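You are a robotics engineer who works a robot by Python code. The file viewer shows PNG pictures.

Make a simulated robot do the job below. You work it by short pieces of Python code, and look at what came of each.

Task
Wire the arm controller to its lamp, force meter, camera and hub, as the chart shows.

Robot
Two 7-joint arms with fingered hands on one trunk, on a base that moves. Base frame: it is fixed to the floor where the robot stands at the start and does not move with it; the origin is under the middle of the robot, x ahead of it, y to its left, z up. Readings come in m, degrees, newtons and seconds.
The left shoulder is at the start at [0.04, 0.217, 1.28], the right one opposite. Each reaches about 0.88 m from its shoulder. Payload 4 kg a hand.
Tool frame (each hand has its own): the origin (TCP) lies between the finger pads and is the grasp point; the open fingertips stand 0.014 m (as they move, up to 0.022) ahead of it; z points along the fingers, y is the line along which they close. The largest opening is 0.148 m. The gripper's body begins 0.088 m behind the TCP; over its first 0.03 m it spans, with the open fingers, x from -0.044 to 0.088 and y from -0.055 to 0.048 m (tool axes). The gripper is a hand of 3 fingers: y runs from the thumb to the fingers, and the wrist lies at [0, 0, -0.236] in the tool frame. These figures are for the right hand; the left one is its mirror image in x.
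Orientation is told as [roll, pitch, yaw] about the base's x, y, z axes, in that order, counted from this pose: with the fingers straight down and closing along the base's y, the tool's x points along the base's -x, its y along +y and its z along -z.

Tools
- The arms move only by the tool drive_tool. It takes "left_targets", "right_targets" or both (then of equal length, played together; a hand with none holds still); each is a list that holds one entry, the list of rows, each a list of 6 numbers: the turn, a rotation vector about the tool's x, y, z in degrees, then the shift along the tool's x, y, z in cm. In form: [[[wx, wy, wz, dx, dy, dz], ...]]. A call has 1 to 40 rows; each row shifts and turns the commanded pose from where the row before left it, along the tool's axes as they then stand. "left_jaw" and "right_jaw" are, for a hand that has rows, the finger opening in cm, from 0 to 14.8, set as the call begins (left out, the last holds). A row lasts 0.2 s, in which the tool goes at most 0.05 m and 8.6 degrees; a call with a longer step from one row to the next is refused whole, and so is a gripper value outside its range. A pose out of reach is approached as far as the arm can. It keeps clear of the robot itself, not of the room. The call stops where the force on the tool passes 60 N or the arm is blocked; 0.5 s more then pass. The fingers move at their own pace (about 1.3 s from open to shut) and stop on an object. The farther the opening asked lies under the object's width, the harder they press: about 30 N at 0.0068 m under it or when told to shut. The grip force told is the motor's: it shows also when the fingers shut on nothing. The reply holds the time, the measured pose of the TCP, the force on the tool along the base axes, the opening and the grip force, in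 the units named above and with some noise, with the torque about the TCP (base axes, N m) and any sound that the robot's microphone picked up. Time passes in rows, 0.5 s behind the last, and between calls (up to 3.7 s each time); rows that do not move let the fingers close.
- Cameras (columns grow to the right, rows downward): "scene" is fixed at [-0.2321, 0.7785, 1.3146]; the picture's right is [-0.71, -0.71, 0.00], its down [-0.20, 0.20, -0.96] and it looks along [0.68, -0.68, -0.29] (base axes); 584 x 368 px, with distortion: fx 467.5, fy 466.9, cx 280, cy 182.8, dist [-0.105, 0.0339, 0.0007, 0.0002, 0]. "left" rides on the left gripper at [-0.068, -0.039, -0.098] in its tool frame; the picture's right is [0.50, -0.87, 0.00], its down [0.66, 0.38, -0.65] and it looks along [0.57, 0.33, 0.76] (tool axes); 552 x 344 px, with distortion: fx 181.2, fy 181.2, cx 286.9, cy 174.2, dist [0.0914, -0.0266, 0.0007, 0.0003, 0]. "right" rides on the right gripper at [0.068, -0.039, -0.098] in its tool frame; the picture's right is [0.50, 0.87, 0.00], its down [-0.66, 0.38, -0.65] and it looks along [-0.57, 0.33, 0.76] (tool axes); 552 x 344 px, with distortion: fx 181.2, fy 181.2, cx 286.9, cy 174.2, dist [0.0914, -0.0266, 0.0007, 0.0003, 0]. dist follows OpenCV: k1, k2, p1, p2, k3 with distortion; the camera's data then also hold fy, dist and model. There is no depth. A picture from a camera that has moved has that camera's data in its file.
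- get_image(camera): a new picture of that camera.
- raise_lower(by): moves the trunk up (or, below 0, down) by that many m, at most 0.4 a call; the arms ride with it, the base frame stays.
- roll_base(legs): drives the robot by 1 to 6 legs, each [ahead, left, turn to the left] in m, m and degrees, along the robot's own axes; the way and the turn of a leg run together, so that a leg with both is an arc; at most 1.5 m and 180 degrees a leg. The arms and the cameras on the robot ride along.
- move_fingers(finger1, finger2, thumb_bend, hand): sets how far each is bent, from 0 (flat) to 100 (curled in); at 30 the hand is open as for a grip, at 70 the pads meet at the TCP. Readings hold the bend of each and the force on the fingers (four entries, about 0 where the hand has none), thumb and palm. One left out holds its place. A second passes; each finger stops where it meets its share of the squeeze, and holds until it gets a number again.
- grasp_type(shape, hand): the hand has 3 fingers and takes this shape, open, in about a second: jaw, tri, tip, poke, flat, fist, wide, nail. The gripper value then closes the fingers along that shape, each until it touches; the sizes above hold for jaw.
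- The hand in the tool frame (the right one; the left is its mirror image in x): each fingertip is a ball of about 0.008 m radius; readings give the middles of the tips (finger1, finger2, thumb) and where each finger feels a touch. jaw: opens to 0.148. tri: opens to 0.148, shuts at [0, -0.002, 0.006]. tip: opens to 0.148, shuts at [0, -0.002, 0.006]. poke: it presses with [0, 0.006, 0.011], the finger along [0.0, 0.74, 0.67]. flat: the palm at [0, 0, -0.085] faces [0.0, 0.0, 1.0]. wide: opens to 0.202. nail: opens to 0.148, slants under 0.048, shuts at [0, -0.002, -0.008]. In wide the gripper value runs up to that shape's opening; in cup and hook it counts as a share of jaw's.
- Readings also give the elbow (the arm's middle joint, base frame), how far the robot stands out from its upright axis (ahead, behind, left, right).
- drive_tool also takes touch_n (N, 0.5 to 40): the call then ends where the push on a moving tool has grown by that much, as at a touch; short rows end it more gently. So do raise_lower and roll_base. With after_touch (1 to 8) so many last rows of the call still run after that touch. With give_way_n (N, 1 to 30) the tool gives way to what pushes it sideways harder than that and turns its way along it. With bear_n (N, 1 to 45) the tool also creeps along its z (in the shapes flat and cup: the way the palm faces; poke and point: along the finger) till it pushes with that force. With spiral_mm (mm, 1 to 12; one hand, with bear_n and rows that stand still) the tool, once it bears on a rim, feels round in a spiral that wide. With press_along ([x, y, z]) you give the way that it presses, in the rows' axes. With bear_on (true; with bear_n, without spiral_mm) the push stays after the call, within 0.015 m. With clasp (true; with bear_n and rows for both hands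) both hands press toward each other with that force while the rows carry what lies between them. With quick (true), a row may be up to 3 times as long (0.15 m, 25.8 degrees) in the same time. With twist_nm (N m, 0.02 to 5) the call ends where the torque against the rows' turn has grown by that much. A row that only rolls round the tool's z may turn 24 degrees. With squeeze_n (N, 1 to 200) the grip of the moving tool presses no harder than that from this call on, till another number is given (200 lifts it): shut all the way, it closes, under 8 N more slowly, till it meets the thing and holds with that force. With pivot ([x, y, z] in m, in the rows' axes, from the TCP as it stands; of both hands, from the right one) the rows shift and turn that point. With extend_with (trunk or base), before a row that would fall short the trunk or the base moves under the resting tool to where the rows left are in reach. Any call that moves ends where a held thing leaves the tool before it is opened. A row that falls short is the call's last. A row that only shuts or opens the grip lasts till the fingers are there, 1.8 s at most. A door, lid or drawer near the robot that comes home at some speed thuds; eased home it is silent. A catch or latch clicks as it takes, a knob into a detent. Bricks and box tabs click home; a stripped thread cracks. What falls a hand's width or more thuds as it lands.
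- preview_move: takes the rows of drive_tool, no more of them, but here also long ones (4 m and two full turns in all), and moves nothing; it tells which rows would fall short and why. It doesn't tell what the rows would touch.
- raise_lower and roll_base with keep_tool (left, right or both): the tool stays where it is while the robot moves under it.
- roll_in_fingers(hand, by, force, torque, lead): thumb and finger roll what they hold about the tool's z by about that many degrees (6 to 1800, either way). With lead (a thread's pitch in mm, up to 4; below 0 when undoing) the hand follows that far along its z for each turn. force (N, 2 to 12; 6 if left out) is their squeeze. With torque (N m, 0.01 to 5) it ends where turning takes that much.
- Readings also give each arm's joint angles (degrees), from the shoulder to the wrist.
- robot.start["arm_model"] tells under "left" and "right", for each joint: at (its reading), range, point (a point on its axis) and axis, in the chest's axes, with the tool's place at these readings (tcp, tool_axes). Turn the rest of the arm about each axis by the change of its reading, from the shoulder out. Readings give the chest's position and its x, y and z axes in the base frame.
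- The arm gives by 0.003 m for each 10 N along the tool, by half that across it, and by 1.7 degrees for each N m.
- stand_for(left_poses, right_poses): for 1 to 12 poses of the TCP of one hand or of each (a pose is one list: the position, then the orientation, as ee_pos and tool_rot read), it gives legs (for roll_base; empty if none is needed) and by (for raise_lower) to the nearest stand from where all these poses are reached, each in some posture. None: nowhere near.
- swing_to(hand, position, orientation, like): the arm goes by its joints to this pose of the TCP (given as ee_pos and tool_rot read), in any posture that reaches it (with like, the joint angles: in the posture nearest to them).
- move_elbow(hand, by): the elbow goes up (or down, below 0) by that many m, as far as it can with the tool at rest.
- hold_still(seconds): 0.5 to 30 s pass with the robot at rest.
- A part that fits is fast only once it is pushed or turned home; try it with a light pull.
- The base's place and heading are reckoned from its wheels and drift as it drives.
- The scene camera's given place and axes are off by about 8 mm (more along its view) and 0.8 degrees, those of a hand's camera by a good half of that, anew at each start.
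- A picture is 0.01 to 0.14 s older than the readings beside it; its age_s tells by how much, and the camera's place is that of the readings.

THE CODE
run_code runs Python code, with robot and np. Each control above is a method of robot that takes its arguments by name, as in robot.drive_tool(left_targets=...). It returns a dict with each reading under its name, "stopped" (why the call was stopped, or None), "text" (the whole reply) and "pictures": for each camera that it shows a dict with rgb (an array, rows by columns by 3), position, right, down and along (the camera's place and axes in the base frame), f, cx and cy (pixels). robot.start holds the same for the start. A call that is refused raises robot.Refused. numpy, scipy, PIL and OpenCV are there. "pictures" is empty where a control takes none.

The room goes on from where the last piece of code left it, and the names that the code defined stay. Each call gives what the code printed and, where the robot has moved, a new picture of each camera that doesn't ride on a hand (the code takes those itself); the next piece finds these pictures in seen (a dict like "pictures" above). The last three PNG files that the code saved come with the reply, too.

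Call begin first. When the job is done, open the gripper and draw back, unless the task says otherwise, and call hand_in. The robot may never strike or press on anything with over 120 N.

Request:
begin()

```text
The code runs in /workdir/runs/start0.
time: 0.0
left_ee_pos: [0.4713, 0.0991, 1.1821]
left_tool_rot: [0.0, 0.0, 0.1]
left_ft_force: [-0.4, 0.7, -0.4]
left_wrist_torque: [-0.02, 0.03, 0.02]
left_opening: 0.1479
left_grasp_force: 0.0
left_shape: jaw
left_bend: [30.0, 30.0, 30.0]
left_finger forces: [0.1, 0.0, 0.0, 0.0, 0.1, 0.1]
left_fingertips: [[-0.0707, 0.0402, 0.0054], [0.0706, 0.0412, 0.0067], [-0.0006, -0.0824, 0.0065]]
left_joint angles: [108.4, 27.3, -90.5, 100.4, -111.4, 116.3, -55.0]
left_elbow: [0.3624, 0.3568, 1.3883]
right_ee_pos: [0.3455, -0.1678, 1.2062]
right_tool_rot: [0.1, 0.2, 0.0]
right_ft_force: [-0.1, -0.7, 0.8]
right_wrist_torque: [-0.04, -0.01, 0.02]
right_opening: 0.1477
right_grasp_force: 0.0
right_shape: jaw
right_bend: [30.0, 30.0, 30.0]
right_finger forces: [0.0, 0.0, 0.0, 0.0, 0.1, 0.1]
right_fingertips: [[0.0715, 0.0409, 0.0059], [-0.071, 0.0413, 0.0062], [0.0001, -0.0817, 0.0059]]
right_joint angles: [111.9, 42.3, -81.0, 128.1, -104.1, 121.2, 137.5]
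right_elbow: [0.3069, -0.4405, 1.3957]
trunk travel left (down, up): [-0.45, 0.056]
robot x, y, heading: [0.0004, -0.0012, -0.2]
stands out: [0.566, 0.276, 0.417, 0.509]
chest position: [0.0057, -0.0014, 1.2791]
chest axes: [[1.0, 0.0, -0.0044], [0.0, 1.0, 0.0004], [0.0044, -0.0004, 1.0]]
at 0 s; pictures: scene
```

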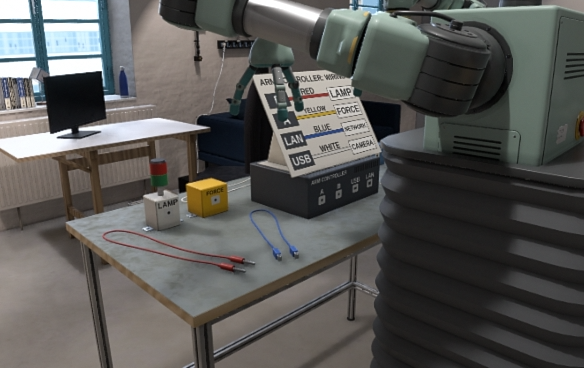

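```python
import numpy as np, cv2, pickle
from PIL import Image
print(robot.start.keys())
print(robot.start['arm_model'])
def save(p,name,s=2):
    im=Image.fromarray(p['rgb']); im=im.resize((im.width*s,im.height*s),Image.LANCZOS); im.save(name)
for c in ['scene','left','right']:
    r=robot.get_image(camera=c)
    p=r['pictures'][c]
    print({k:v for k,v in p.items() if k!='rgb'})
    save(p,c+'.png',3)
```

```text
dict_keys(['stopped', 'text', 'time', 'left_ee_pos', 'left_tool_rot', 'left_ft_force', 'left_wrist_torque', 'left_opening', 'left_grasp_force', 'left_shape', 'left_bend', 'left_finger forces', 'left_fingertips', 'left_joint angles', 'left_elbow', 'right_ee_pos', 'right_tool_rot', 'right_ft_force', 'right_wrist_torque', 'right_opening', 'right_grasp_force', 'right_shape', 'right_bend', 'right_finger forces', 'right_fingertips', 'right_joint angles', 'right_elbow', 'trunk travel left (down, up)', 'robot x, y, heading', 'stands out', 'chest position', 'chest axes', 'pictures', 'arm_model'])
{'left': {'at': [108.44, 27.25, -90.47, 100.44, -111.45, 116.34, -54.96], 'range': [[-66.0, 170.0], [-23.0, 147.0], [-147.0, 147.0], [2.0, 144.0], [-164.0, 164.0], [-164.0, 164.0], [-172.0, 172.0]], 'point': [[0.0343, 0.147, 0.0009], [0.0343, 0.2171, 0.0009], [0.1266, 0.2673, 0.0321], [0.355, 0.3577, 0.1091], [0.4069, 0.2813, 0.1259], [0.4591, 0.1005, 0.142], [0.4595, 0.1005, 0.087]], 'axis': [[0.0, -1.0, 0.0004], [-0.3205, 0.0004, 0.9472], [-0.8421, -0.4581, -0.2847], [0.317, 0.0068, -0.9484], [-0.2766, 0.9572, -0.0855], [0.4925, 0.7099, 0.5036], [-0.008, 0.0008, 1.0]], 'slides': [False, False, False, False, False, False, False], 'tcp': [0.461, 0.1003, -0.0937], 'tool_axes': [[-1.0, -0.001, -0.008], [-0.001, 1.0, -0.0008], [0.008, -0.0008, -1.0]]}, 'right': {'at': [111.89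, 42.26, -81.01, 128.13, -104.1, 121.17, 137.51], 'range': [[-66.0, 170.0], [-23.0, 147.0], [-147.0, 147.0], [2.0, 144.0], [-164.0, 164.0], [-164.0, 164.0], [-172.0, 172.0]], 'point': [[0.0343, -0.1459, 0.001], [0.0343, -0.216, 0.0011], [0.1094, -0.2897, 0.0317], [0.3014, -0.4396, 0.1149], [0.3292, -0.3539, 0.1411], [0.332, -0.1669, 0.1672], [0.3324, -0.1669, 0.1122]], 'axis': [[0.0, -1.0, 0.0004], [0.3769, -0.0004, -0.9263], [0.6855, -0.6724, 0.2792], [-0.4695, -0.1152, 0.8754], [0.0145, 0.9903, 0.1381], [-0.635, 0.5848, -0.5047], [0.0072, 0.0001, -1.0]], 'slides': [False, False, False, False, False, False, False], 'tcp': [0.3337, -0.1669, -0.0685], 'tool_axes': [[-1.0, -0.0002, -0.0072], [-0.0002, 1.0, 0.0001], [0.0072, 0.0001, -1.0]]}}
{'position': array([-0.2321,  0.7785,  1.3146]), 'right': array([-0.7077, -0.7065,  0.    ]), 'down': array([-0.2029,  0.2032, -0.9579]), 'along': array([ 0.6767, -0.6779, -0.2872]), 'f': 467.5, 'cx': 280.0, 'cy': 182.8, 'fy': 466.9, 'dist': array([-0.105 ,  0.0339,  0.0007,  0.0002,  0.    ]), 'model': 'radial', 'age_s': 0.039}
{'position': array([0.5384, 0.0598, 1.2791]), 'right': array([-5.006e-01, -8.657e-01, -3.000e-04]), 'down': array([-0.6547,  0.3783,  0.6544]), 'along': array([-0.5664,  0.3278, -0.7561]), 'f': 181.2, 'cx': 286.9, 'cy': 174.2, 'fy': 181.2, 'dist': array([ 0.0914, -0.0266,  0.0007,  0.0003,  0.    ]), 'model': 'radial', 'age_s': 0.047}
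{'position': array([ 0.2744, -0.2065,  1.3038]), 'right': array([-0.4996,  0.8663,  0.0013]), 'down': array([0.6565, 0.3777, 0.6529]), 'along': array([ 0.5651,  0.327 , -0.7575]), 'f': 181.2, 'cx': 286.9, 'cy': 174.2, 'fy': 181.2, 'dist': array([ 0.0914, -0.0266,  0.0007,  0.0003,  0.    ]), 'model': 'radial', 'age_s': 0.026}
at 0 s; pictures: scene.png, left.png, right.png
```

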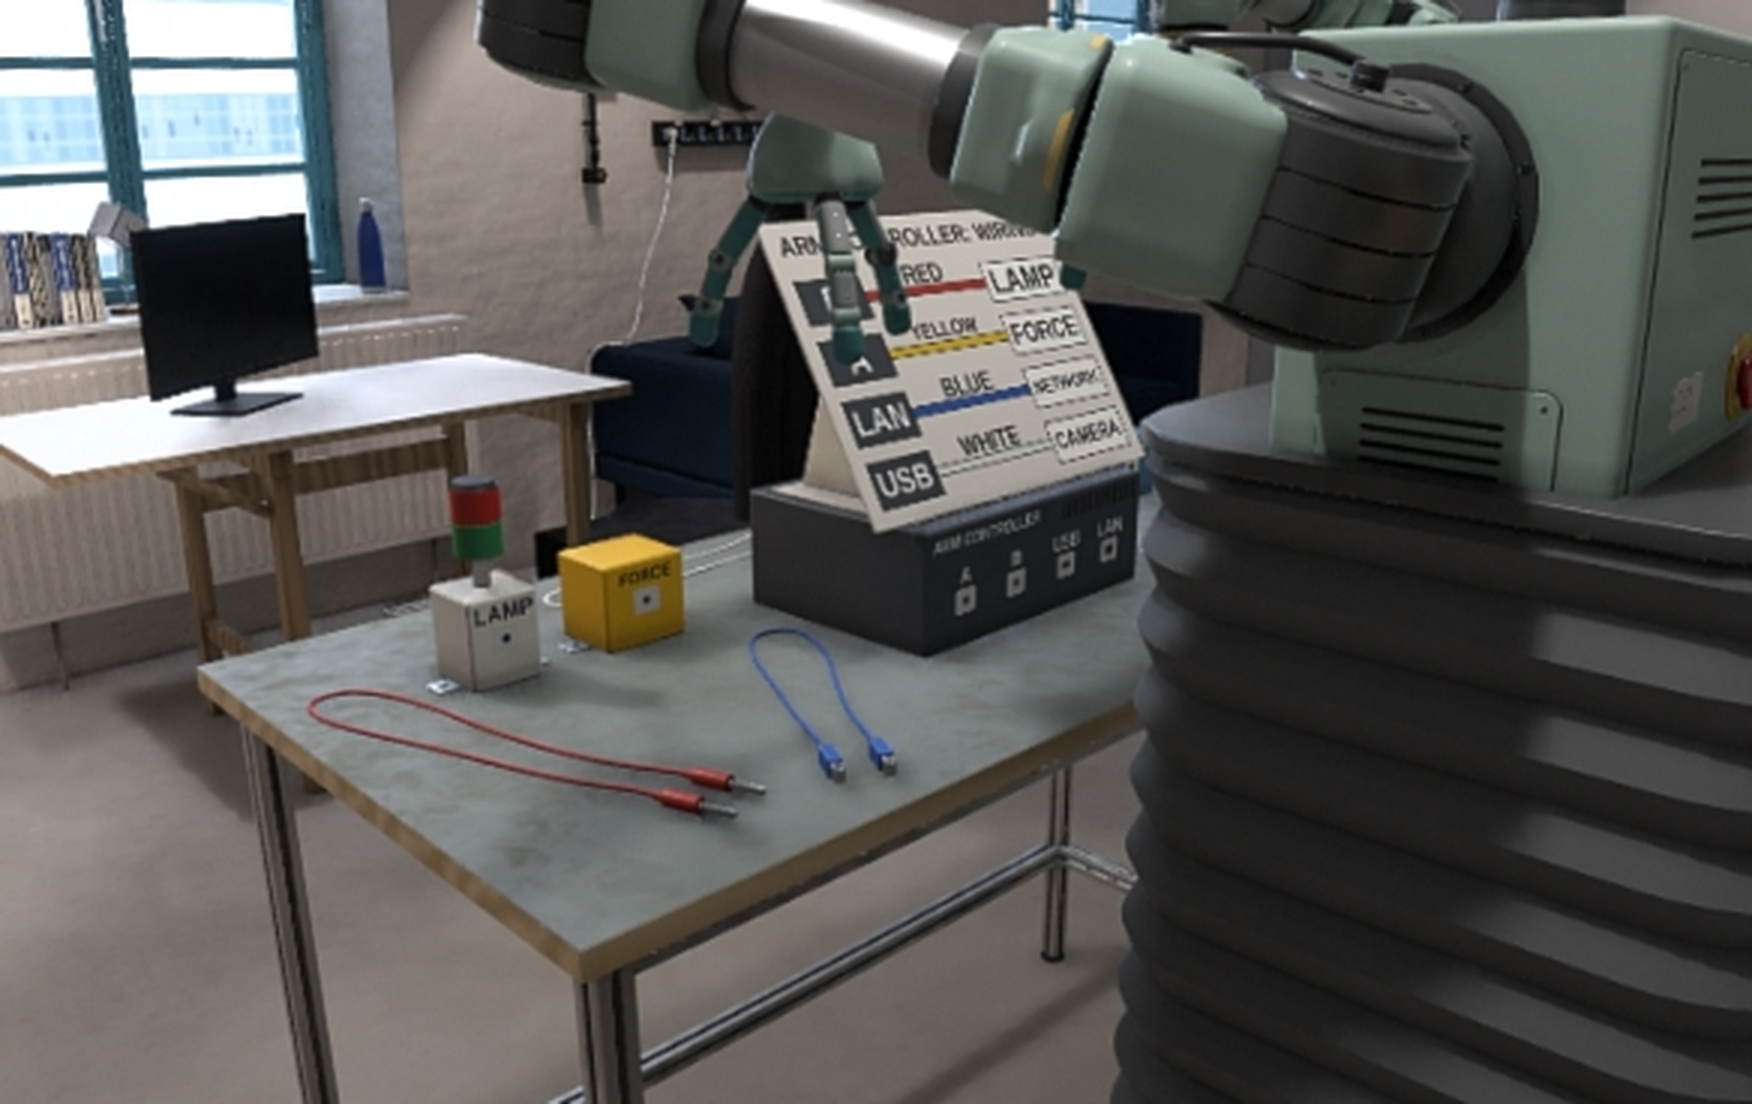

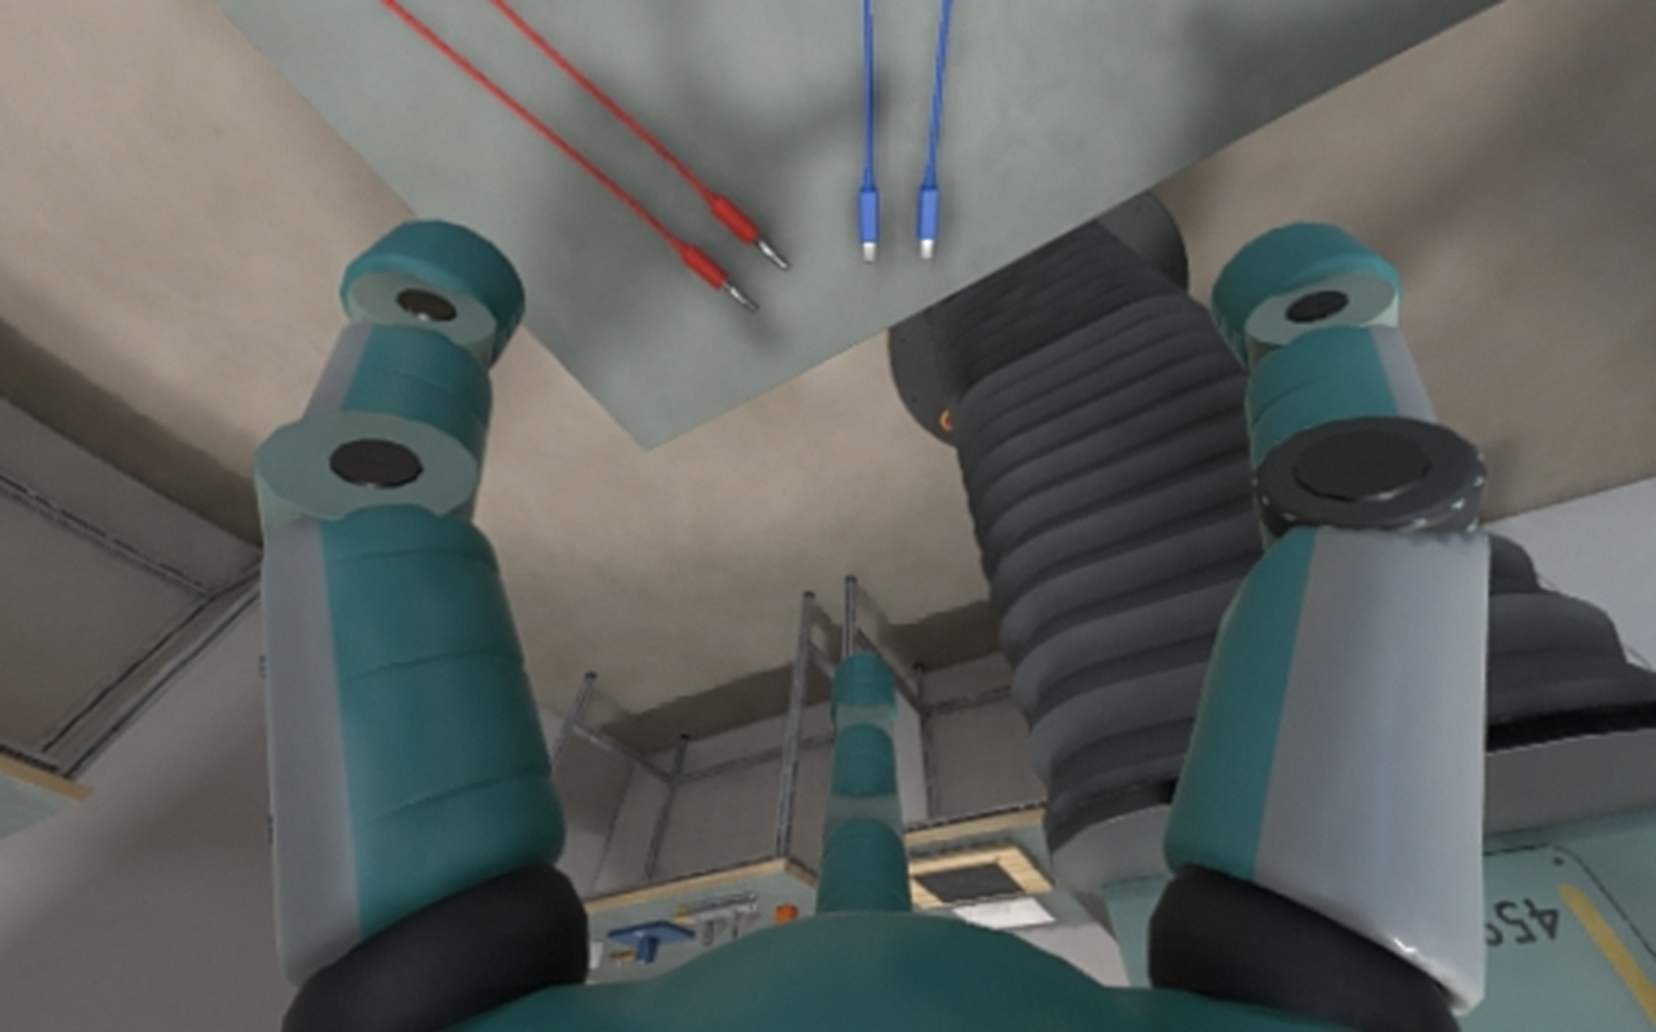

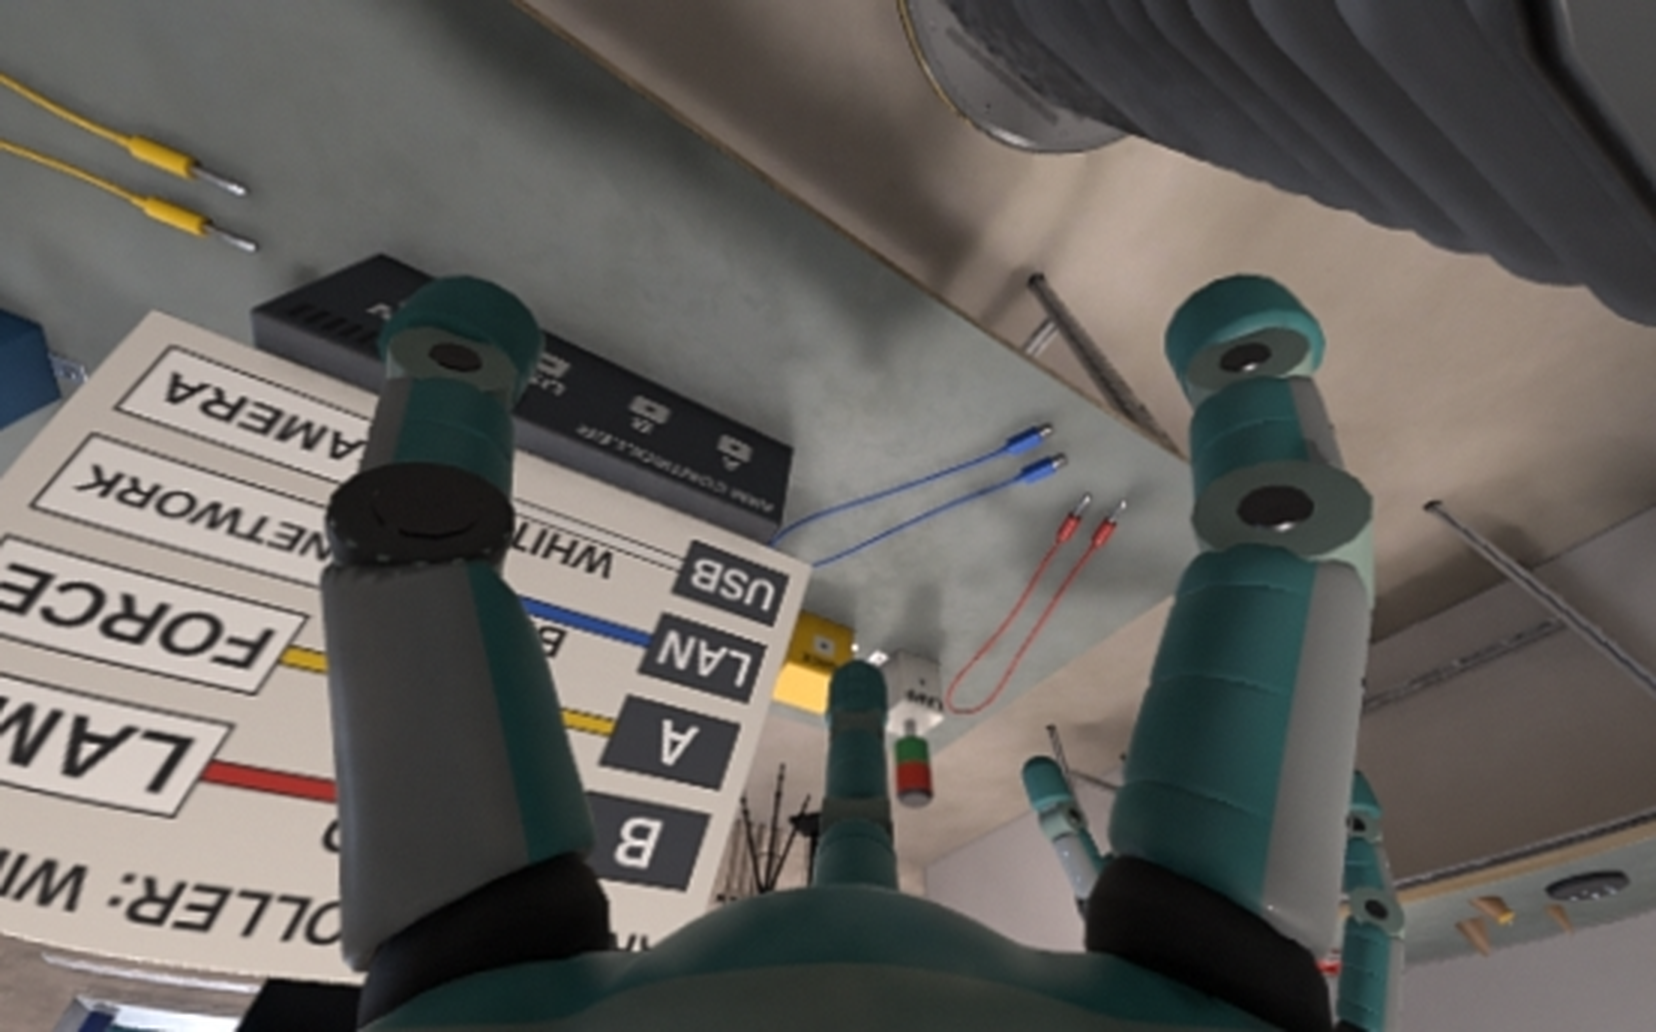

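```python
import numpy as np, cv2, pickle, time
from scipy.spatial.transform import Rotation as Rot
from scipy.optimize import least_squares
from PIL import Image, ImageDraw
np.set_printoptions(precision=4,suppress=True,linewidth=160)
R0=np.diag([-1.,1,-1])
def rpy2R(rpy): return Rot.from_euler('xyz',rpy,degrees=True).as_matrix()@R0
def R2rpy(R): return Rot.from_matrix(R@R0).as_euler('xyz',degrees=True)
PICS={}
def K_of(p): return np.array([[p['f'],0,p['cx']],[0,p.get('fy',p['f']),p['cy']],[0,0,1.]])
def Rc_of(p):
    M=np.array([p['right'],p['down'],p['along']]).T
    u,s,vt=np.linalg.svd(M); return u@vt
def ray(p,uv):
    x=cv2.undistortPointsIter(np.array([[uv]],float),K_of(p),np.array(p['dist']),None,None,(3,100,1e-9))[0,0]
    d=Rc_of(p)@np.array([x[0],x[1],1.]); return np.array(p['position']),d/np.linalg.norm(d)
def proj(p,X):
    X=np.atleast_2d(np.array(X,float)); Xc=(X-p['position'])@Rc_of(p)
    uv,_=cv2.projectPoints(Xc,np.zeros(3),np.zeros(3),K_of(p),np.array(p['dist'])); return uv[:,0]
def tri(obs):
    A=np.zeros((3,3));b=np.zeros(3);rs=[]
    for p,uv in obs:
        o,d=ray(p,uv);M=np.eye(3)-np.outer(d,d);A+=M;b+=M@o;rs.append((o,M))
    X=np.linalg.solve(A,b); return X,np.array([np.linalg.norm(M@(X-o)) for o,M in rs])
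def onz(p,uv,z):
    o,d=ray(p,uv); return o+d*(z-o[2])/d[2]
def U(u,v,s=3): return ((u+.5)/s-.5,(v+.5)/s-.5)
for c in ['scene','left','right']:
    r=robot.get_image(camera=c); PICS[c+'0']=r['pictures'][c]
print(r.keys()); print(r['text'])
S,L,Rr=PICS['scene0'],PICS['left0'],PICS['right0']
for nm,a,b,c in [('blue1',(838,775),(869,255),(1065,460)),('blue2',(887,768),(927,250),(1050,428)),('red1',(763,790),(787,265),(1089,494)),('red2',(735,812),(757,307),(1125,503))]:
    print(nm,tri([(S,U(*a)),(L,U(*b)),(Rr,U(*c))]))
print('corner',tri([(S,U(582,952)),(L,U(648,449))]))
for nm,a,c in [('A',(965,601),(735,445)),('B',(1016,582),(650,409)),('chartBL',(874,531),(812,566)),('chartBR',(1142,456),(153,311)),('ctrl BL',(925,655),(794,447)),('lampsock',(506,638),(922,681)),('forcesock',(646,600),(824,644)),('lamptop',(474,482),(914,798))]:
    print(nm,tri([(S,U(*a)),(Rr,U(*c))]))
```

```text
dict_keys(['stopped', 'text', 'taken', 'pictures'])
taken
blue1 (array([0.4369, 0.1133, 0.8584]), array([0.0017, 0.0018, 0.0023]))
blue2 (array([0.419 , 0.0773, 0.8573]), array([0.0005, 0.0023, 0.0022]))
red1 (array([0.4592, 0.1673, 0.8559]), array([0.0008, 0.0022, 0.002 ]))
red2 (array([0.4476, 0.2045, 0.8571]), array([0.0014, 0.002 , 0.0024]))
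corner (array([0.392 , 0.3742, 0.8444]), array([0.0007, 0.0007]))
A (array([ 0.5548, -0.1721,  0.8964]), array([0.0001, 0.0001]))
B (array([ 0.5537, -0.2448,  0.8992]), array([0.0014, 0.0014]))
chartBL (array([ 0.5813, -0.0779,  0.9769]), array([0.0006, 0.0006]))
chartBR (array([ 0.574 , -0.4847,  0.9813]), array([0.0013, 0.0013]))
ctrl BL (array([ 0.5559, -0.1189,  0.857 ]), array([0.0001, 0.0001]))
lampsock (array([0.7799, 0.1774, 0.8918]), array([0.0004, 0.0004]))
forcesock (array([0.774 , 0.0287, 0.8925]), array([0.0005, 0.0005]))
lamptop (array([0.8162, 0.1762, 1.0248]), array([0.0008, 0.0008]))
at 0 s; pictures: none, as the robot has not moved
```

```python
ST={}
def upd(r):
    for k,v in r.items():
        if k not in('pictures',): ST[k]=v
    return r
upd(robot.start)
def pose(h): return np.array(ST[h+'_ee_pos'],float),rpy2R(ST[h+'_tool_rot'])
def mkrows(p0,Ra,wps,step=0.03,ang=6.0):
    rows=[];p=p0.copy();R=Ra.copy()
    for (p1,R1) in wps:
        p1=np.array(p1,float)
        rv=Rot.from_matrix(R.T@R1).as_rotvec(degrees=True)
        n=max(1,int(np.ceil(max(np.linalg.norm(p1-p)/step,np.linalg.norm(rv)/ang)-1e-6)))
        dp=(p1-p)/n
        for i in range(n):
            rows.append(list(rv/n)+list(R.T@dp*100)); R=R@Rot.from_rotvec(rv/n,degrees=True).as_matrix()
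        p=p1
    return [[float(x) for x in r] for r in rows]
def brief(h,r=None):
    r=r or ST
    print(h,'t',r['time'],'pos',np.array(r[h+'_ee_pos']),'rpy',r[h+'_tool_rot'],'F',r[h+'_ft_force'],'T',r[h+'_wrist_torque'],'open',r[h+'_opening'],'g',r[h+'_grasp_force'],'| stopped:',r['stopped'])
def extra(r):
    out=[l for l in r['text'].split('\n') if not l.startswith(('left_','right_','time','trunk travel','robot x','stands out','chest '))]
    if out: print('  >>',out)
def drive(h,rows,jaw=None,q=False,**kw):
    for i in range(0,len(rows),40):
        a={h+'_targets':[rows[i:i+40]]}
        if jaw is not None: a[h+'_jaw']=jaw
        r=upd(robot.drive_tool(**a,**kw))
        if r['stopped']: break
    if not q: brief(h,r)
    extra(r)
    return r
def move(h,p=None,R=None,step=0.03,ang=6.0,jaw=None,q=False,**kw):
    p0,Ra=pose(h)
    if p is None: p=p0
    if R is None: R=Ra
    R=np.array(R,float)
    if R.shape==(3,): R=rpy2R(R)
    return drive(h,mkrows(p0,Ra,[(p,R)],step,ang),jaw,q,**kw)
def prev(h,wps,start=None):
    p0,Ra=pose(h)
    wps=[(p,rpy2R(R) if np.array(R).shape==(3,) else R) for p,R in wps]
    r=robot.preview_move(**{h+'_targets':[mkrows(p0,Ra,wps,0.5,60)]}); print(r['text']); return r
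def snap(c,name=None,s=3,show=True):
    r=robot.get_image(camera=c);p=r['pictures'][c]
    if c!='scene': p['tcp']=pose(c)
    name=name or c
    PICS[name]=p
    if show: save(p,name+'.png',s)
    return p
r=prev('right',[([0.36,-0.55,1.2],[0,0,-30])])
print(r.keys())
```

```text
every row is in reach
right fingertips at the last pose, as now bent (base frame): [[0.317, -0.479, 1.196], [0.44, -0.55, 1.197], [0.317, -0.621, 1.197]]
dict_keys(['stopped', 'text', 'every row is in reach', 'right fingertips at the last pose, as now bent (base frame)', 'pictures'])
at 0 s; pictures: scene
```

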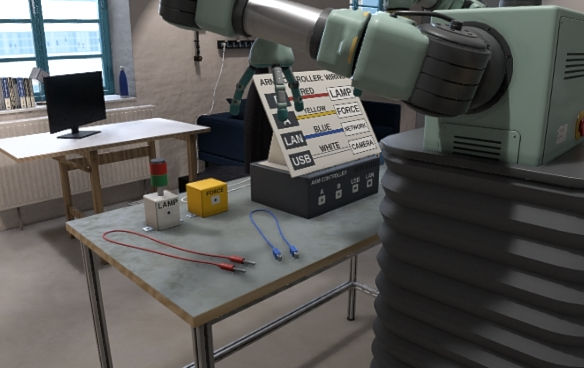

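```python
move('right',[0.38,-0.50,1.2],[0,0,-40],step=0.04)
print(ST['right_joint angles'],ST['right_elbow'])
def snap(c,name=None,s=3,show=True,flip=False):
    r=robot.get_image(camera=c);p=r['pictures'][c]
    if c!='scene': p['tcp']=pose(c)
    name=name or c
    PICS[name]=p
    if show: save(p,name+'.png',s)
    return p
snap('right','r1')
```

```text
right t 3.2 pos [ 0.3798 -0.4988  1.2019] rpy [0.1, -0.3, -39.8] F [0.7, -0.4, 0.3] T [0.0, 0.01, 0.01] open 0.1477 g 0.0 | stopped: None
  >> ["right joints allow a turn about the tool's z of: [80.0, -280.0]"]
[126.9, 78.8, -103.3, 100.1, -135.7, 143.7, 95.6] [0.1238, -0.5724, 1.3343]
at 3 s; pictures: scene, r1.png
```

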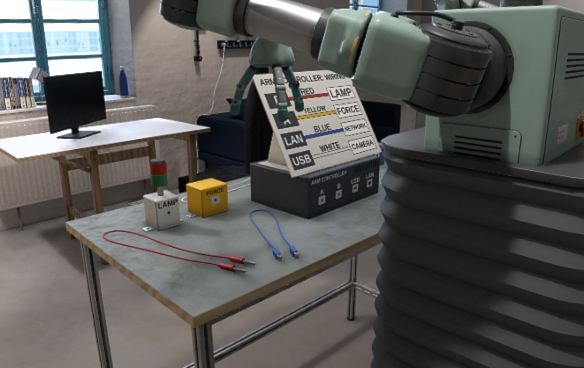

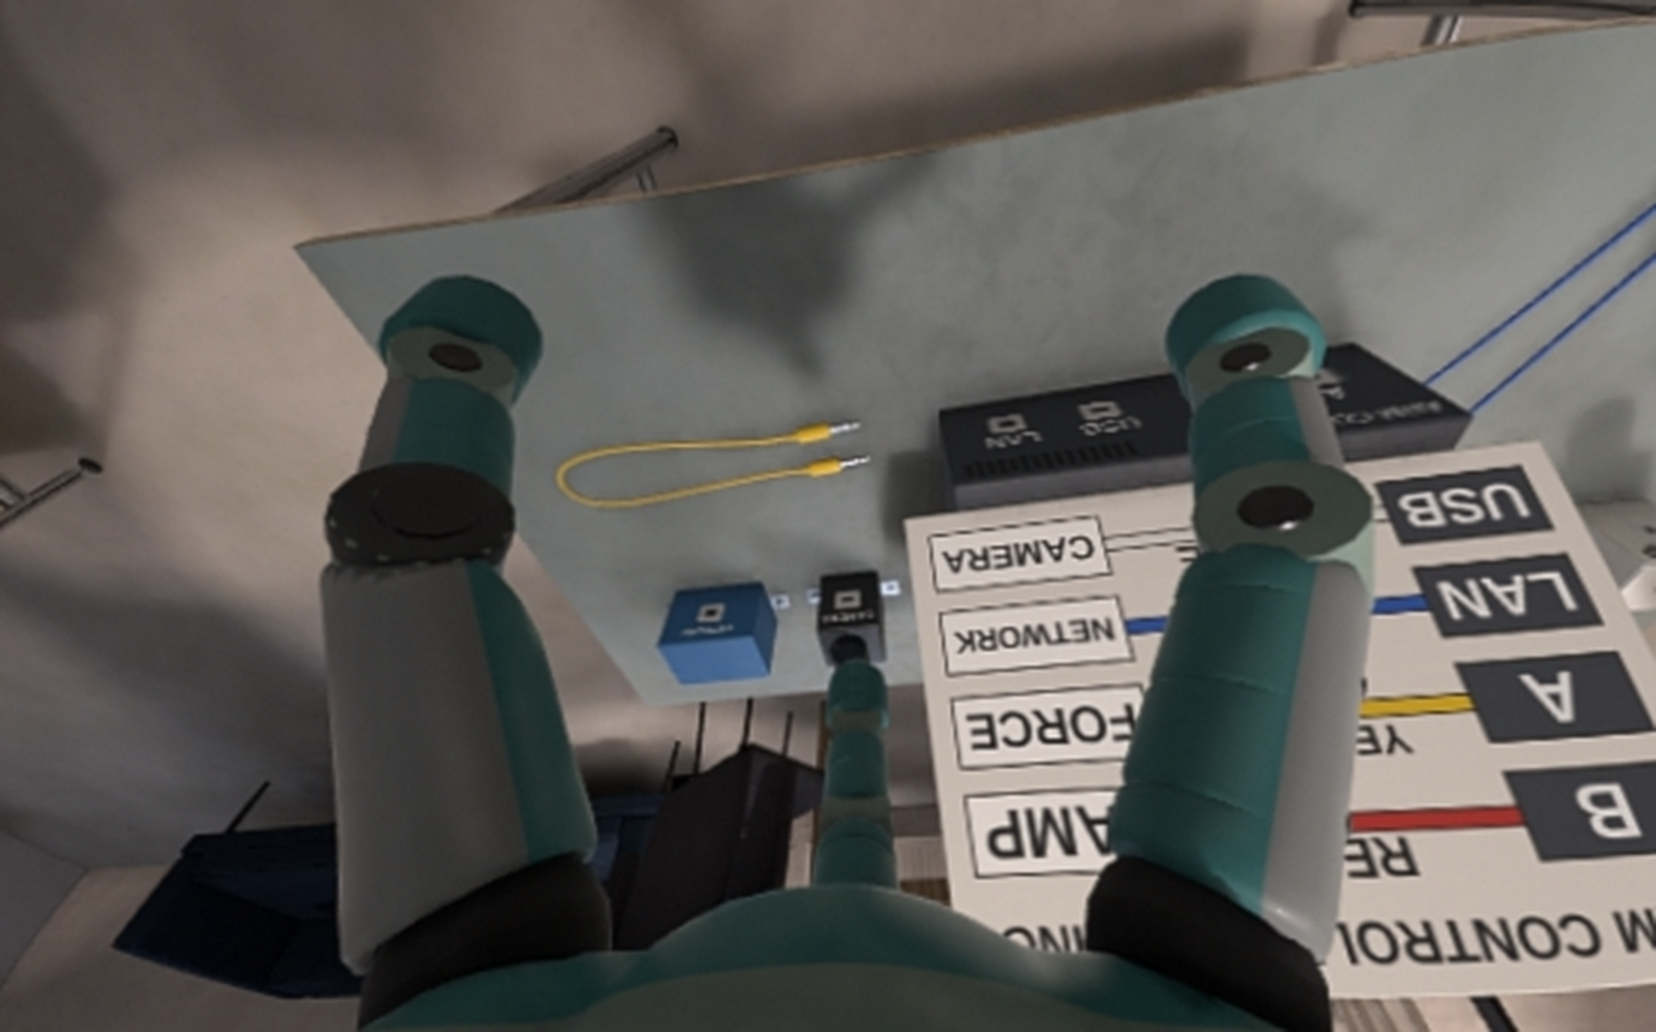

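```python
P=PICS['r1']
for nm,a,z in [('corner',(296,245),.85),('corner2',(648,703),.85),('y1tip',(858,426),.857),('y2tip',(869,460),.857),('y1back',(795,437),.857),('y2back',(805,472),.857),('yloop',(560,475),.853),('hub bl',(675,591),.85),('hub br',(762,583),.85),('cam bl',(821,575),.85),('cam br',(877,571),.85),('ctrl br',(940,409),.85),('ctrl bl',(1352,344),.85),('LAN',(1006,423),.897),('USB',(1098,409),.897),('hubsock',(711,612),.893),('camsock',(848,598),.893)]:
    print(nm,onz(P,U(*a),z))
print(ST['text'])
prev('left',[([0.6,0.15,1.22],[0,0,-120])])
prev('left',[([0.6,0.15,1.22],[0,0,90]),([0.6,0.15,1.22],[0,0,179]),([0.6,0.15,1.22],[0,0,-150])])
```

```text
corner [ 0.3539 -0.9106  0.85  ]
corner2 [ 0.9843 -0.9287  0.85  ]
y1tip [ 0.5617 -0.5347  0.857 ]
y2tip [ 0.6011 -0.5308  0.857 ]
y1back [ 0.5634 -0.5956  0.857 ]
y2back [ 0.6045 -0.5959  0.857 ]
yloop [ 0.5711 -0.8355  0.853 ]
hub bl [ 0.756 -0.795  0.85 ]
hub br [ 0.7608 -0.6878  0.85  ]
cam bl [ 0.7595 -0.6147  0.85  ]
cam br [ 0.7641 -0.5477  0.85  ]
ctrl br [ 0.5613 -0.4579  0.85  ]
ctrl bl [ 0.5633 -0.126   0.85  ]
LAN [ 0.5569 -0.4075  0.897 ]
USB [ 0.5571 -0.3346  0.897 ]
hubsock [ 0.7535 -0.7394  0.893 ]
camsock [ 0.7573 -0.5806  0.893 ]
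time: 3.2
left_ee_pos: [0.4713, 0.0982, 1.1796]
left_tool_rot: [0.1, 0.0, 0.1]
left_ft_force: [0.7, -0.5, -0.3]
left_wrist_torque: [-0.01, -0.01, 0.02]
left_opening: 0.1479
left_grasp_force: 0.1
left_shape: jaw
left_bend: [30.0, 30.0, 30.0]
left_finger forces: [0.0, 0.1, 0.1, 0.0, 0.0, 0.0]
left_fingertips: [[-0.0707, 0.0402, 0.0054], [0.0706, 0.0412, 0.0067], [-0.0006, -0.0824, 0.0065]]
left_joint angles: [108.4, 27.3, -90.5, 100.3, -111.4, 116.3, -55.1]
left_elbow: [0.3624, 0.3568, 1.3883]
right_ee_pos: [0.3798, -0.4988, 1.2019]
right_tool_rot: [0.1, -0.3, -39.8]
right_ft_force: [0.7, -0.4, 0.3]
right_wrist_torque: [0.0, 0.01, 0.01]
right_opening: 0.1477
right_grasp_force: 0.0
right_shape: jaw
right_bend: [30.0, 30.0, 30.0]
right_finger forces: [0.0, 0.1, 0.1, 0.1, 0.0, 0.1]
right_fingertips: [[0.0715, 0.0409, 0.0059], [-0.071, 0.0413, 0.0062], [0.0001, -0.0817, 0.0059]]
right_joint angles: [126.9, 78.8, -103.3, 100.1, -135.7, 143.7, 95.6]
right_elbow: [0.1238, -0.5724, 1.3343]
right joints allow a turn about the tool's z of: [80.0, -280.0]
trunk travel left (down, up): [-0.45, 0.056]
robot x, y, heading: [0.0004, -0.0012, -0.2]
stands out: [0.566, 0.276, 0.416, 0.635]
chest position: [0.0058, -0.0022, 1.2789]
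chest axes: [[1.0, 0.0, -0.0039], [0.0, 1.0, 0.0016], [0.0039, -0.0016, 1.0]]
left hand would fall short: row 3 (row 3: joint 7 at its end (1 is at the shoulder); short by 0.032 m and 27.0 degrees; another posture of the arm reaches the last pose; with extend_with the robot looks for a place from which the rows are in reach)
left fingertips at the last pose, as now bent (base frame): [[0.599, 0.07, 1.217], [0.67, 0.193, 1.216], [0.528, 0.193, 1.216]]
every row is in reach
left fingertips at the last pose, as now bent (base frame): [[0.558, 0.081, 1.217], [0.681, 0.152, 1.217], [0.558, 0.223, 1.217]]
at 3 s; pictures: scene
```

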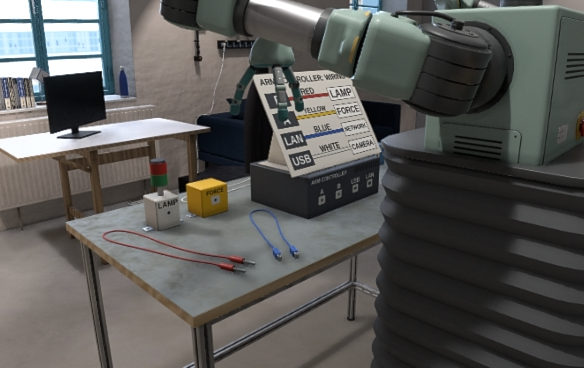

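```python
def path(h,wps,step=0.03,ang=6.0,jaw=None,q=False,**kw):
    p0,Ra=pose(h)
    wps=[(p,rpy2R(R) if np.array(R).shape==(3,) else R) for p,R in wps]
    return drive(h,mkrows(p0,Ra,wps,step,ang),jaw,q,**kw)
path('left',[([0.5,0.17,1.21],[0,0,90]),([0.56,0.17,1.22],[0,0,179]),([0.64,0.14,1.22],[0,0,-160])],step=0.04,ang=8.4)
print(ST['left_joint angles'],ST['left_elbow'])
snap('left','l1')
```

```text
left t 9.5 pos [0.6392 0.1421 1.2239] rpy [0.1, 0.0, -160.2] F [0.0, -0.1, -0.1] T [-0.01, 0.0, -0.02] open 0.1479 g 0.1 | stopped: None
  >> ["left joints allow a turn about the tool's z of: [270.0, -90.0]"]
[104.9, 11.0, -83.1, 41.1, -138.9, 136.4, 89.9] [0.3939, 0.256, 1.3762]
at 10 s; pictures: scene, l1.png
```

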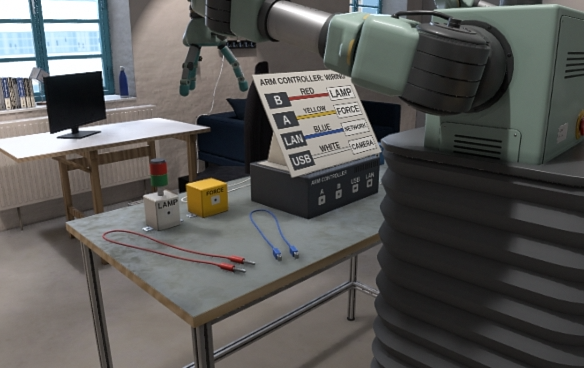

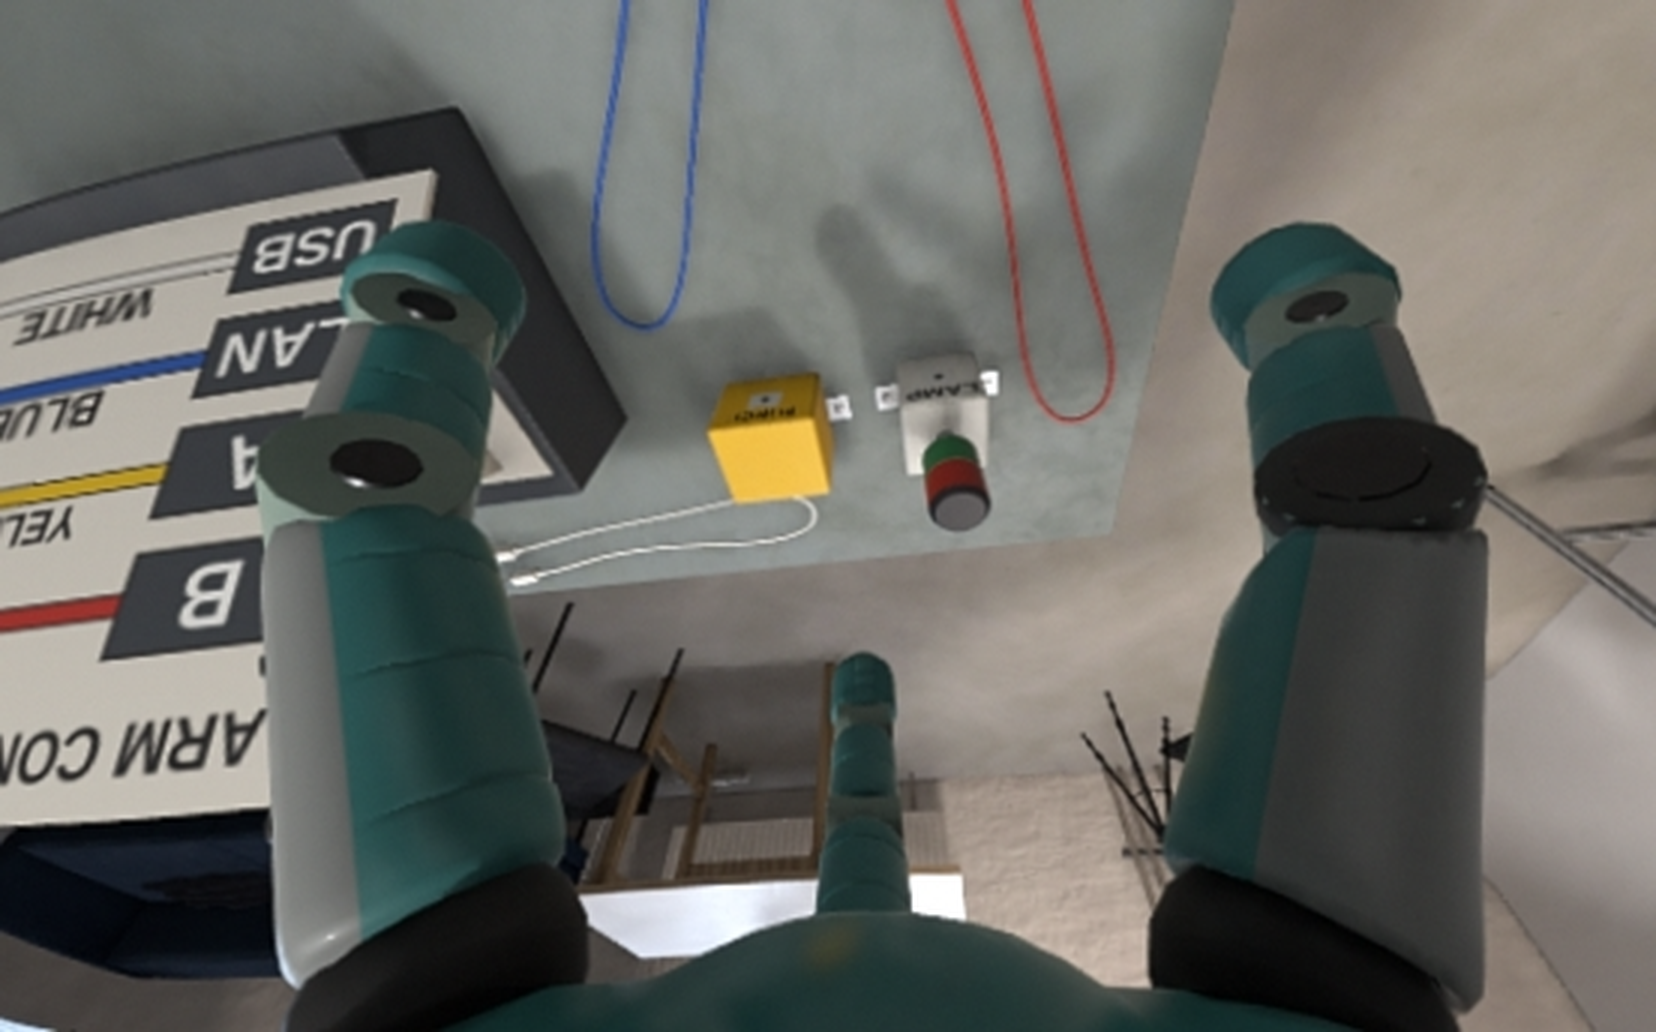

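```python
P=PICS['l1']
for nm,a,z in [('corner',(1112,533),.85),('faredge',(520,596),.85),('w1',(505,556),.856),('w2',(522,580),.856),('wloop',(815,515),.853),('ctrl bl',(456,106),.85),('ctrl back l',(626,418),.85),('blue loop',(645,327),.853),('red loop',(1070,420),.853),('force fl',(820,373),.85),('force fr',(725,383),.85),('lamp fl',(975,354),.85),('lamp fr',(897,361),.85),('lampsock',(938,376),.893),('forcesock',(765,399),.893)]:
    print(nm,onz(P,U(*a),z))
S=snap('scene','s1',3)
print('chart TL',tri([(S,U(759,224)),(PICS['right0'],U(700,960))]))
print('lamptop',tri([(S,U(474,482)),(P,U(958,508))]))
print('force top bl',tri([(S,U(559,549)),(P,U(830,493))]))
print('ctrl top back l',tri([(S,U(751,490)),(P,U(583,490))]))
```

```text
corner [1.0267 0.3624 0.85  ]
faredge [ 1.0052 -0.3594  0.85  ]
w1 [ 0.9335 -0.3301  0.856 ]
w2 [ 0.9737 -0.3344  0.856 ]
wloop [0.9382 0.0345 0.853 ]
ctrl bl [ 0.5541 -0.1166  0.85  ]
ctrl back l [ 0.7893 -0.117   0.85  ]
blue loop [ 0.7089 -0.0588  0.853 ]
red loop [0.865  0.3051 0.853 ]
force fl [0.7753 0.0781 0.85  ]
force fr [ 0.77  -0.011  0.85 ]
lamp fl [0.7828 0.2187 0.85  ]
lamp fr [0.7764 0.1494 0.85  ]
lampsock [0.7759 0.182  0.893 ]
forcesock [0.7708 0.033  0.893 ]
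chart TL (array([ 0.7151, -0.0708,  1.2231]), array([0.0135, 0.0135]))
lamptop (array([0.8095, 0.1798, 1.0271]), array([0.0005, 0.0005]))
force top bl (array([0.8468, 0.075 , 0.9375]), array([0.0009, 0.0009]))
ctrl top back l (array([ 0.7841, -0.1105,  0.9718]), array([0.002, 0.002]))
at 10 s; pictures: s1.png
```

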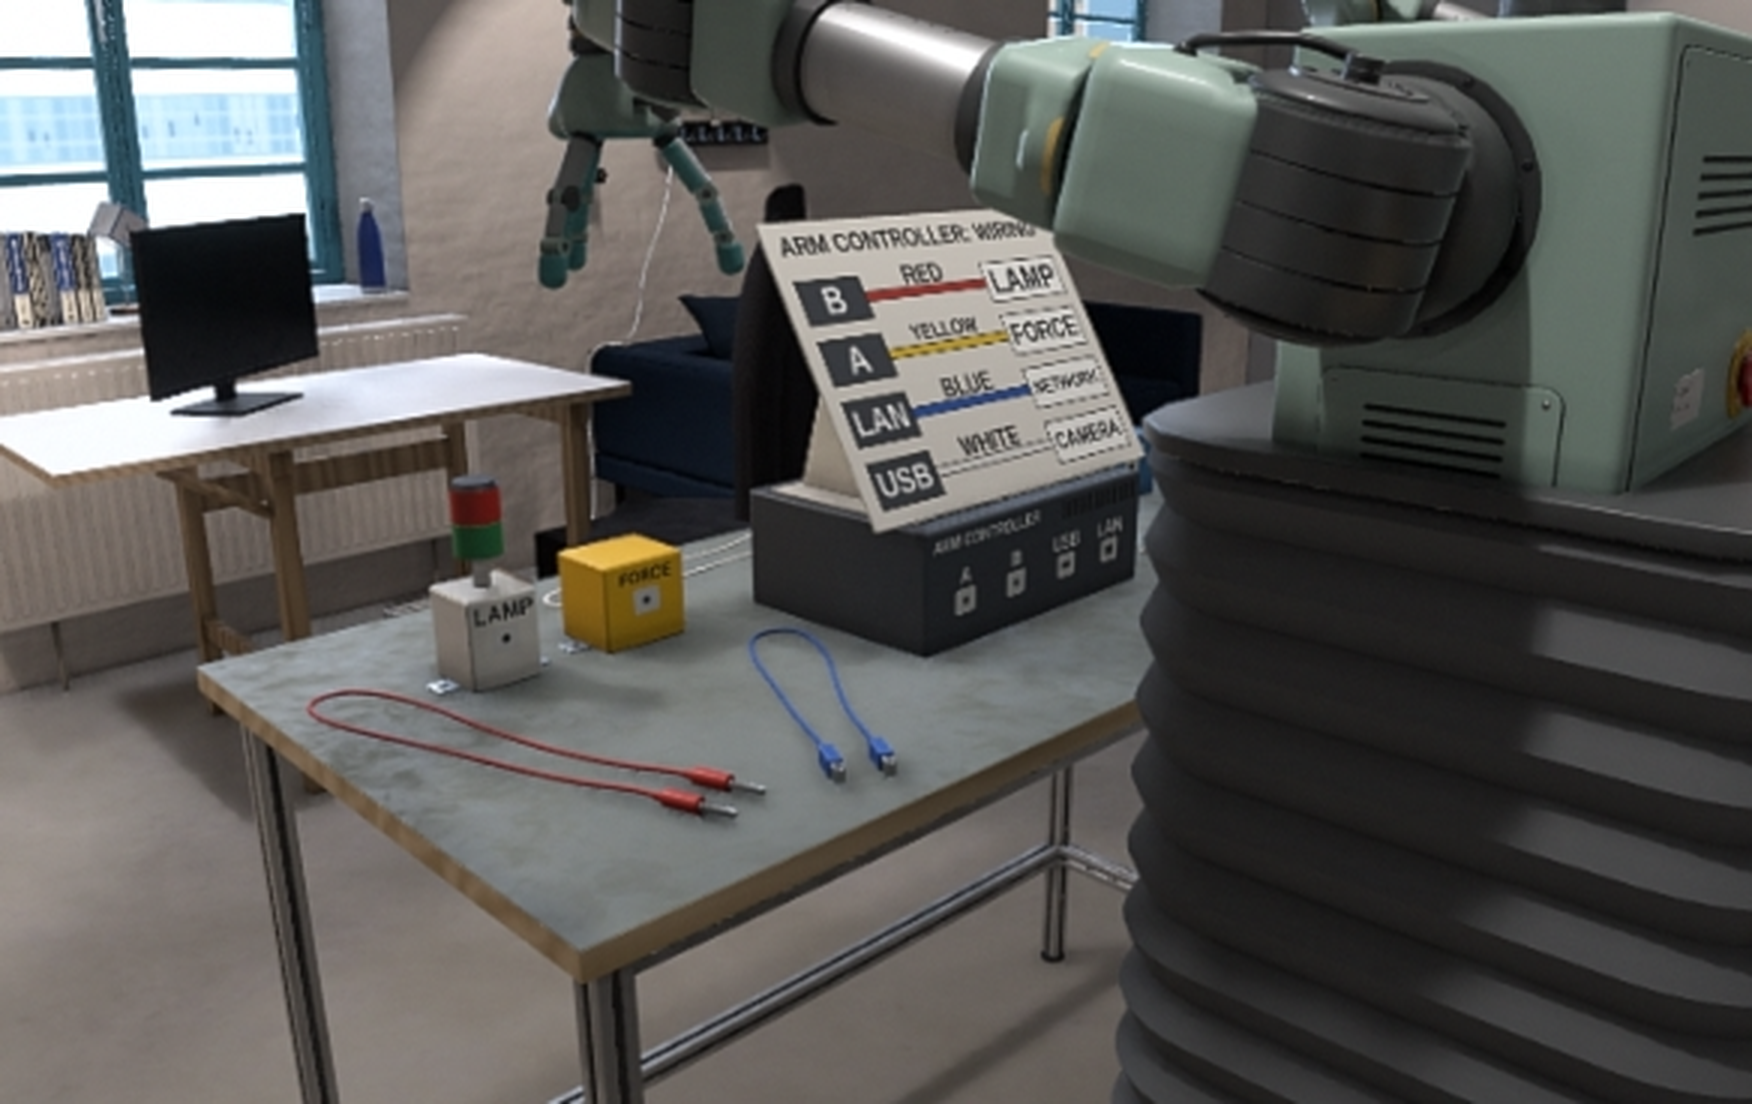

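```python
path('left',[([0.52,0.2,1.08],[0,0,180])],step=0.04,ang=8)
def crop(p,box,name,s=6):
    im=Image.fromarray(p['rgb']).crop(box); im=im.resize((im.width*s,im.height*s),Image.BICUBIC); im.save(name)
r=upd(robot.grasp_type(shape='tip',hand='left'))
for j in [4.8,3,2,1.3]:
    drive('left',[[0]*6]*4,jaw=j); print(ST['left_fingertips'],ST['left_bend'])
S=snap('scene','s2',3); snap('left','l2')
```

```text
left t 11.8 pos [0.5181 0.203  1.0796] rpy [-0.1, -0.2, -180.0] F [0.2, -0.9, -0.1] T [-0.02, -0.02, -0.01] open 0.1479 g 0.0 | stopped: None
  >> ["left joints allow a turn about the tool's z of: [290.0, -80.0]"]
left t 15.4 pos [0.5183 0.203  1.0796] rpy [-0.1, -0.2, -180.0] F [0.0, 0.1, 0.5] T [0.02, -0.02, 0.02] open 0.0485 g 0.1 | stopped: None
  >> ["left joints allow a turn about the tool's z of: [290.0, -80.0]"]
[[-0.0288, 0.0152, 0.0059], [0.0261, 0.0158, 0.0051], [-0.0001, -0.031, 0.0063]] [57.0, 57.0, 57.0]
left t 17.1 pos [0.5183 0.203  1.0796] rpy [-0.1, -0.2, -180.0] F [-0.3, -0.3, 0.5] T [-0.04, 0.03, 0.02] open 0.0301 g 0.1 | stopped: None
  >> ["left joints allow a turn about the tool's z of: [290.0, -80.0]"]
[[-0.0201, 0.0119, 0.0059], [0.0195, 0.0123, 0.005], [0.001, -0.0214, 0.0062]] [62.0, 62.0, 62.0]
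left t 18.2 pos [0.5183 0.203  1.0796] rpy [-0.1, -0.2, -180.0] F [-0.3, 0.1, -0.1] T [-0.01, 0.0, -0.02] open 0.0198 g 0.1 | stopped: None
  >> ["left joints allow a turn about the tool's z of: [290.0, -80.0]"]
[[-0.0156, 0.0084, 0.006], [0.0155, 0.0086, 0.0049], [0.0003, -0.0173, 0.005]] [65.0, 66.0, 64.0]
left t 19.4 pos [0.5183 0.203  1.0796] rpy [-0.1, -0.2, -180.0] F [-0.9, 0.4, -0.7] T [-0.02, 0.07, -0.01] open 0.0134 g 0.0 | stopped: None
  >> ["left joints allow a turn about the tool's z of: [290.0, -80.0]"]
[[-0.012, 0.0067, 0.0062], [0.0118, 0.0078, 0.0063], [0.0002, -0.0139, 0.0056]] [67.0, 67.0, 66.0]
at 19 s; pictures: scene, s2.png, l2.png
```

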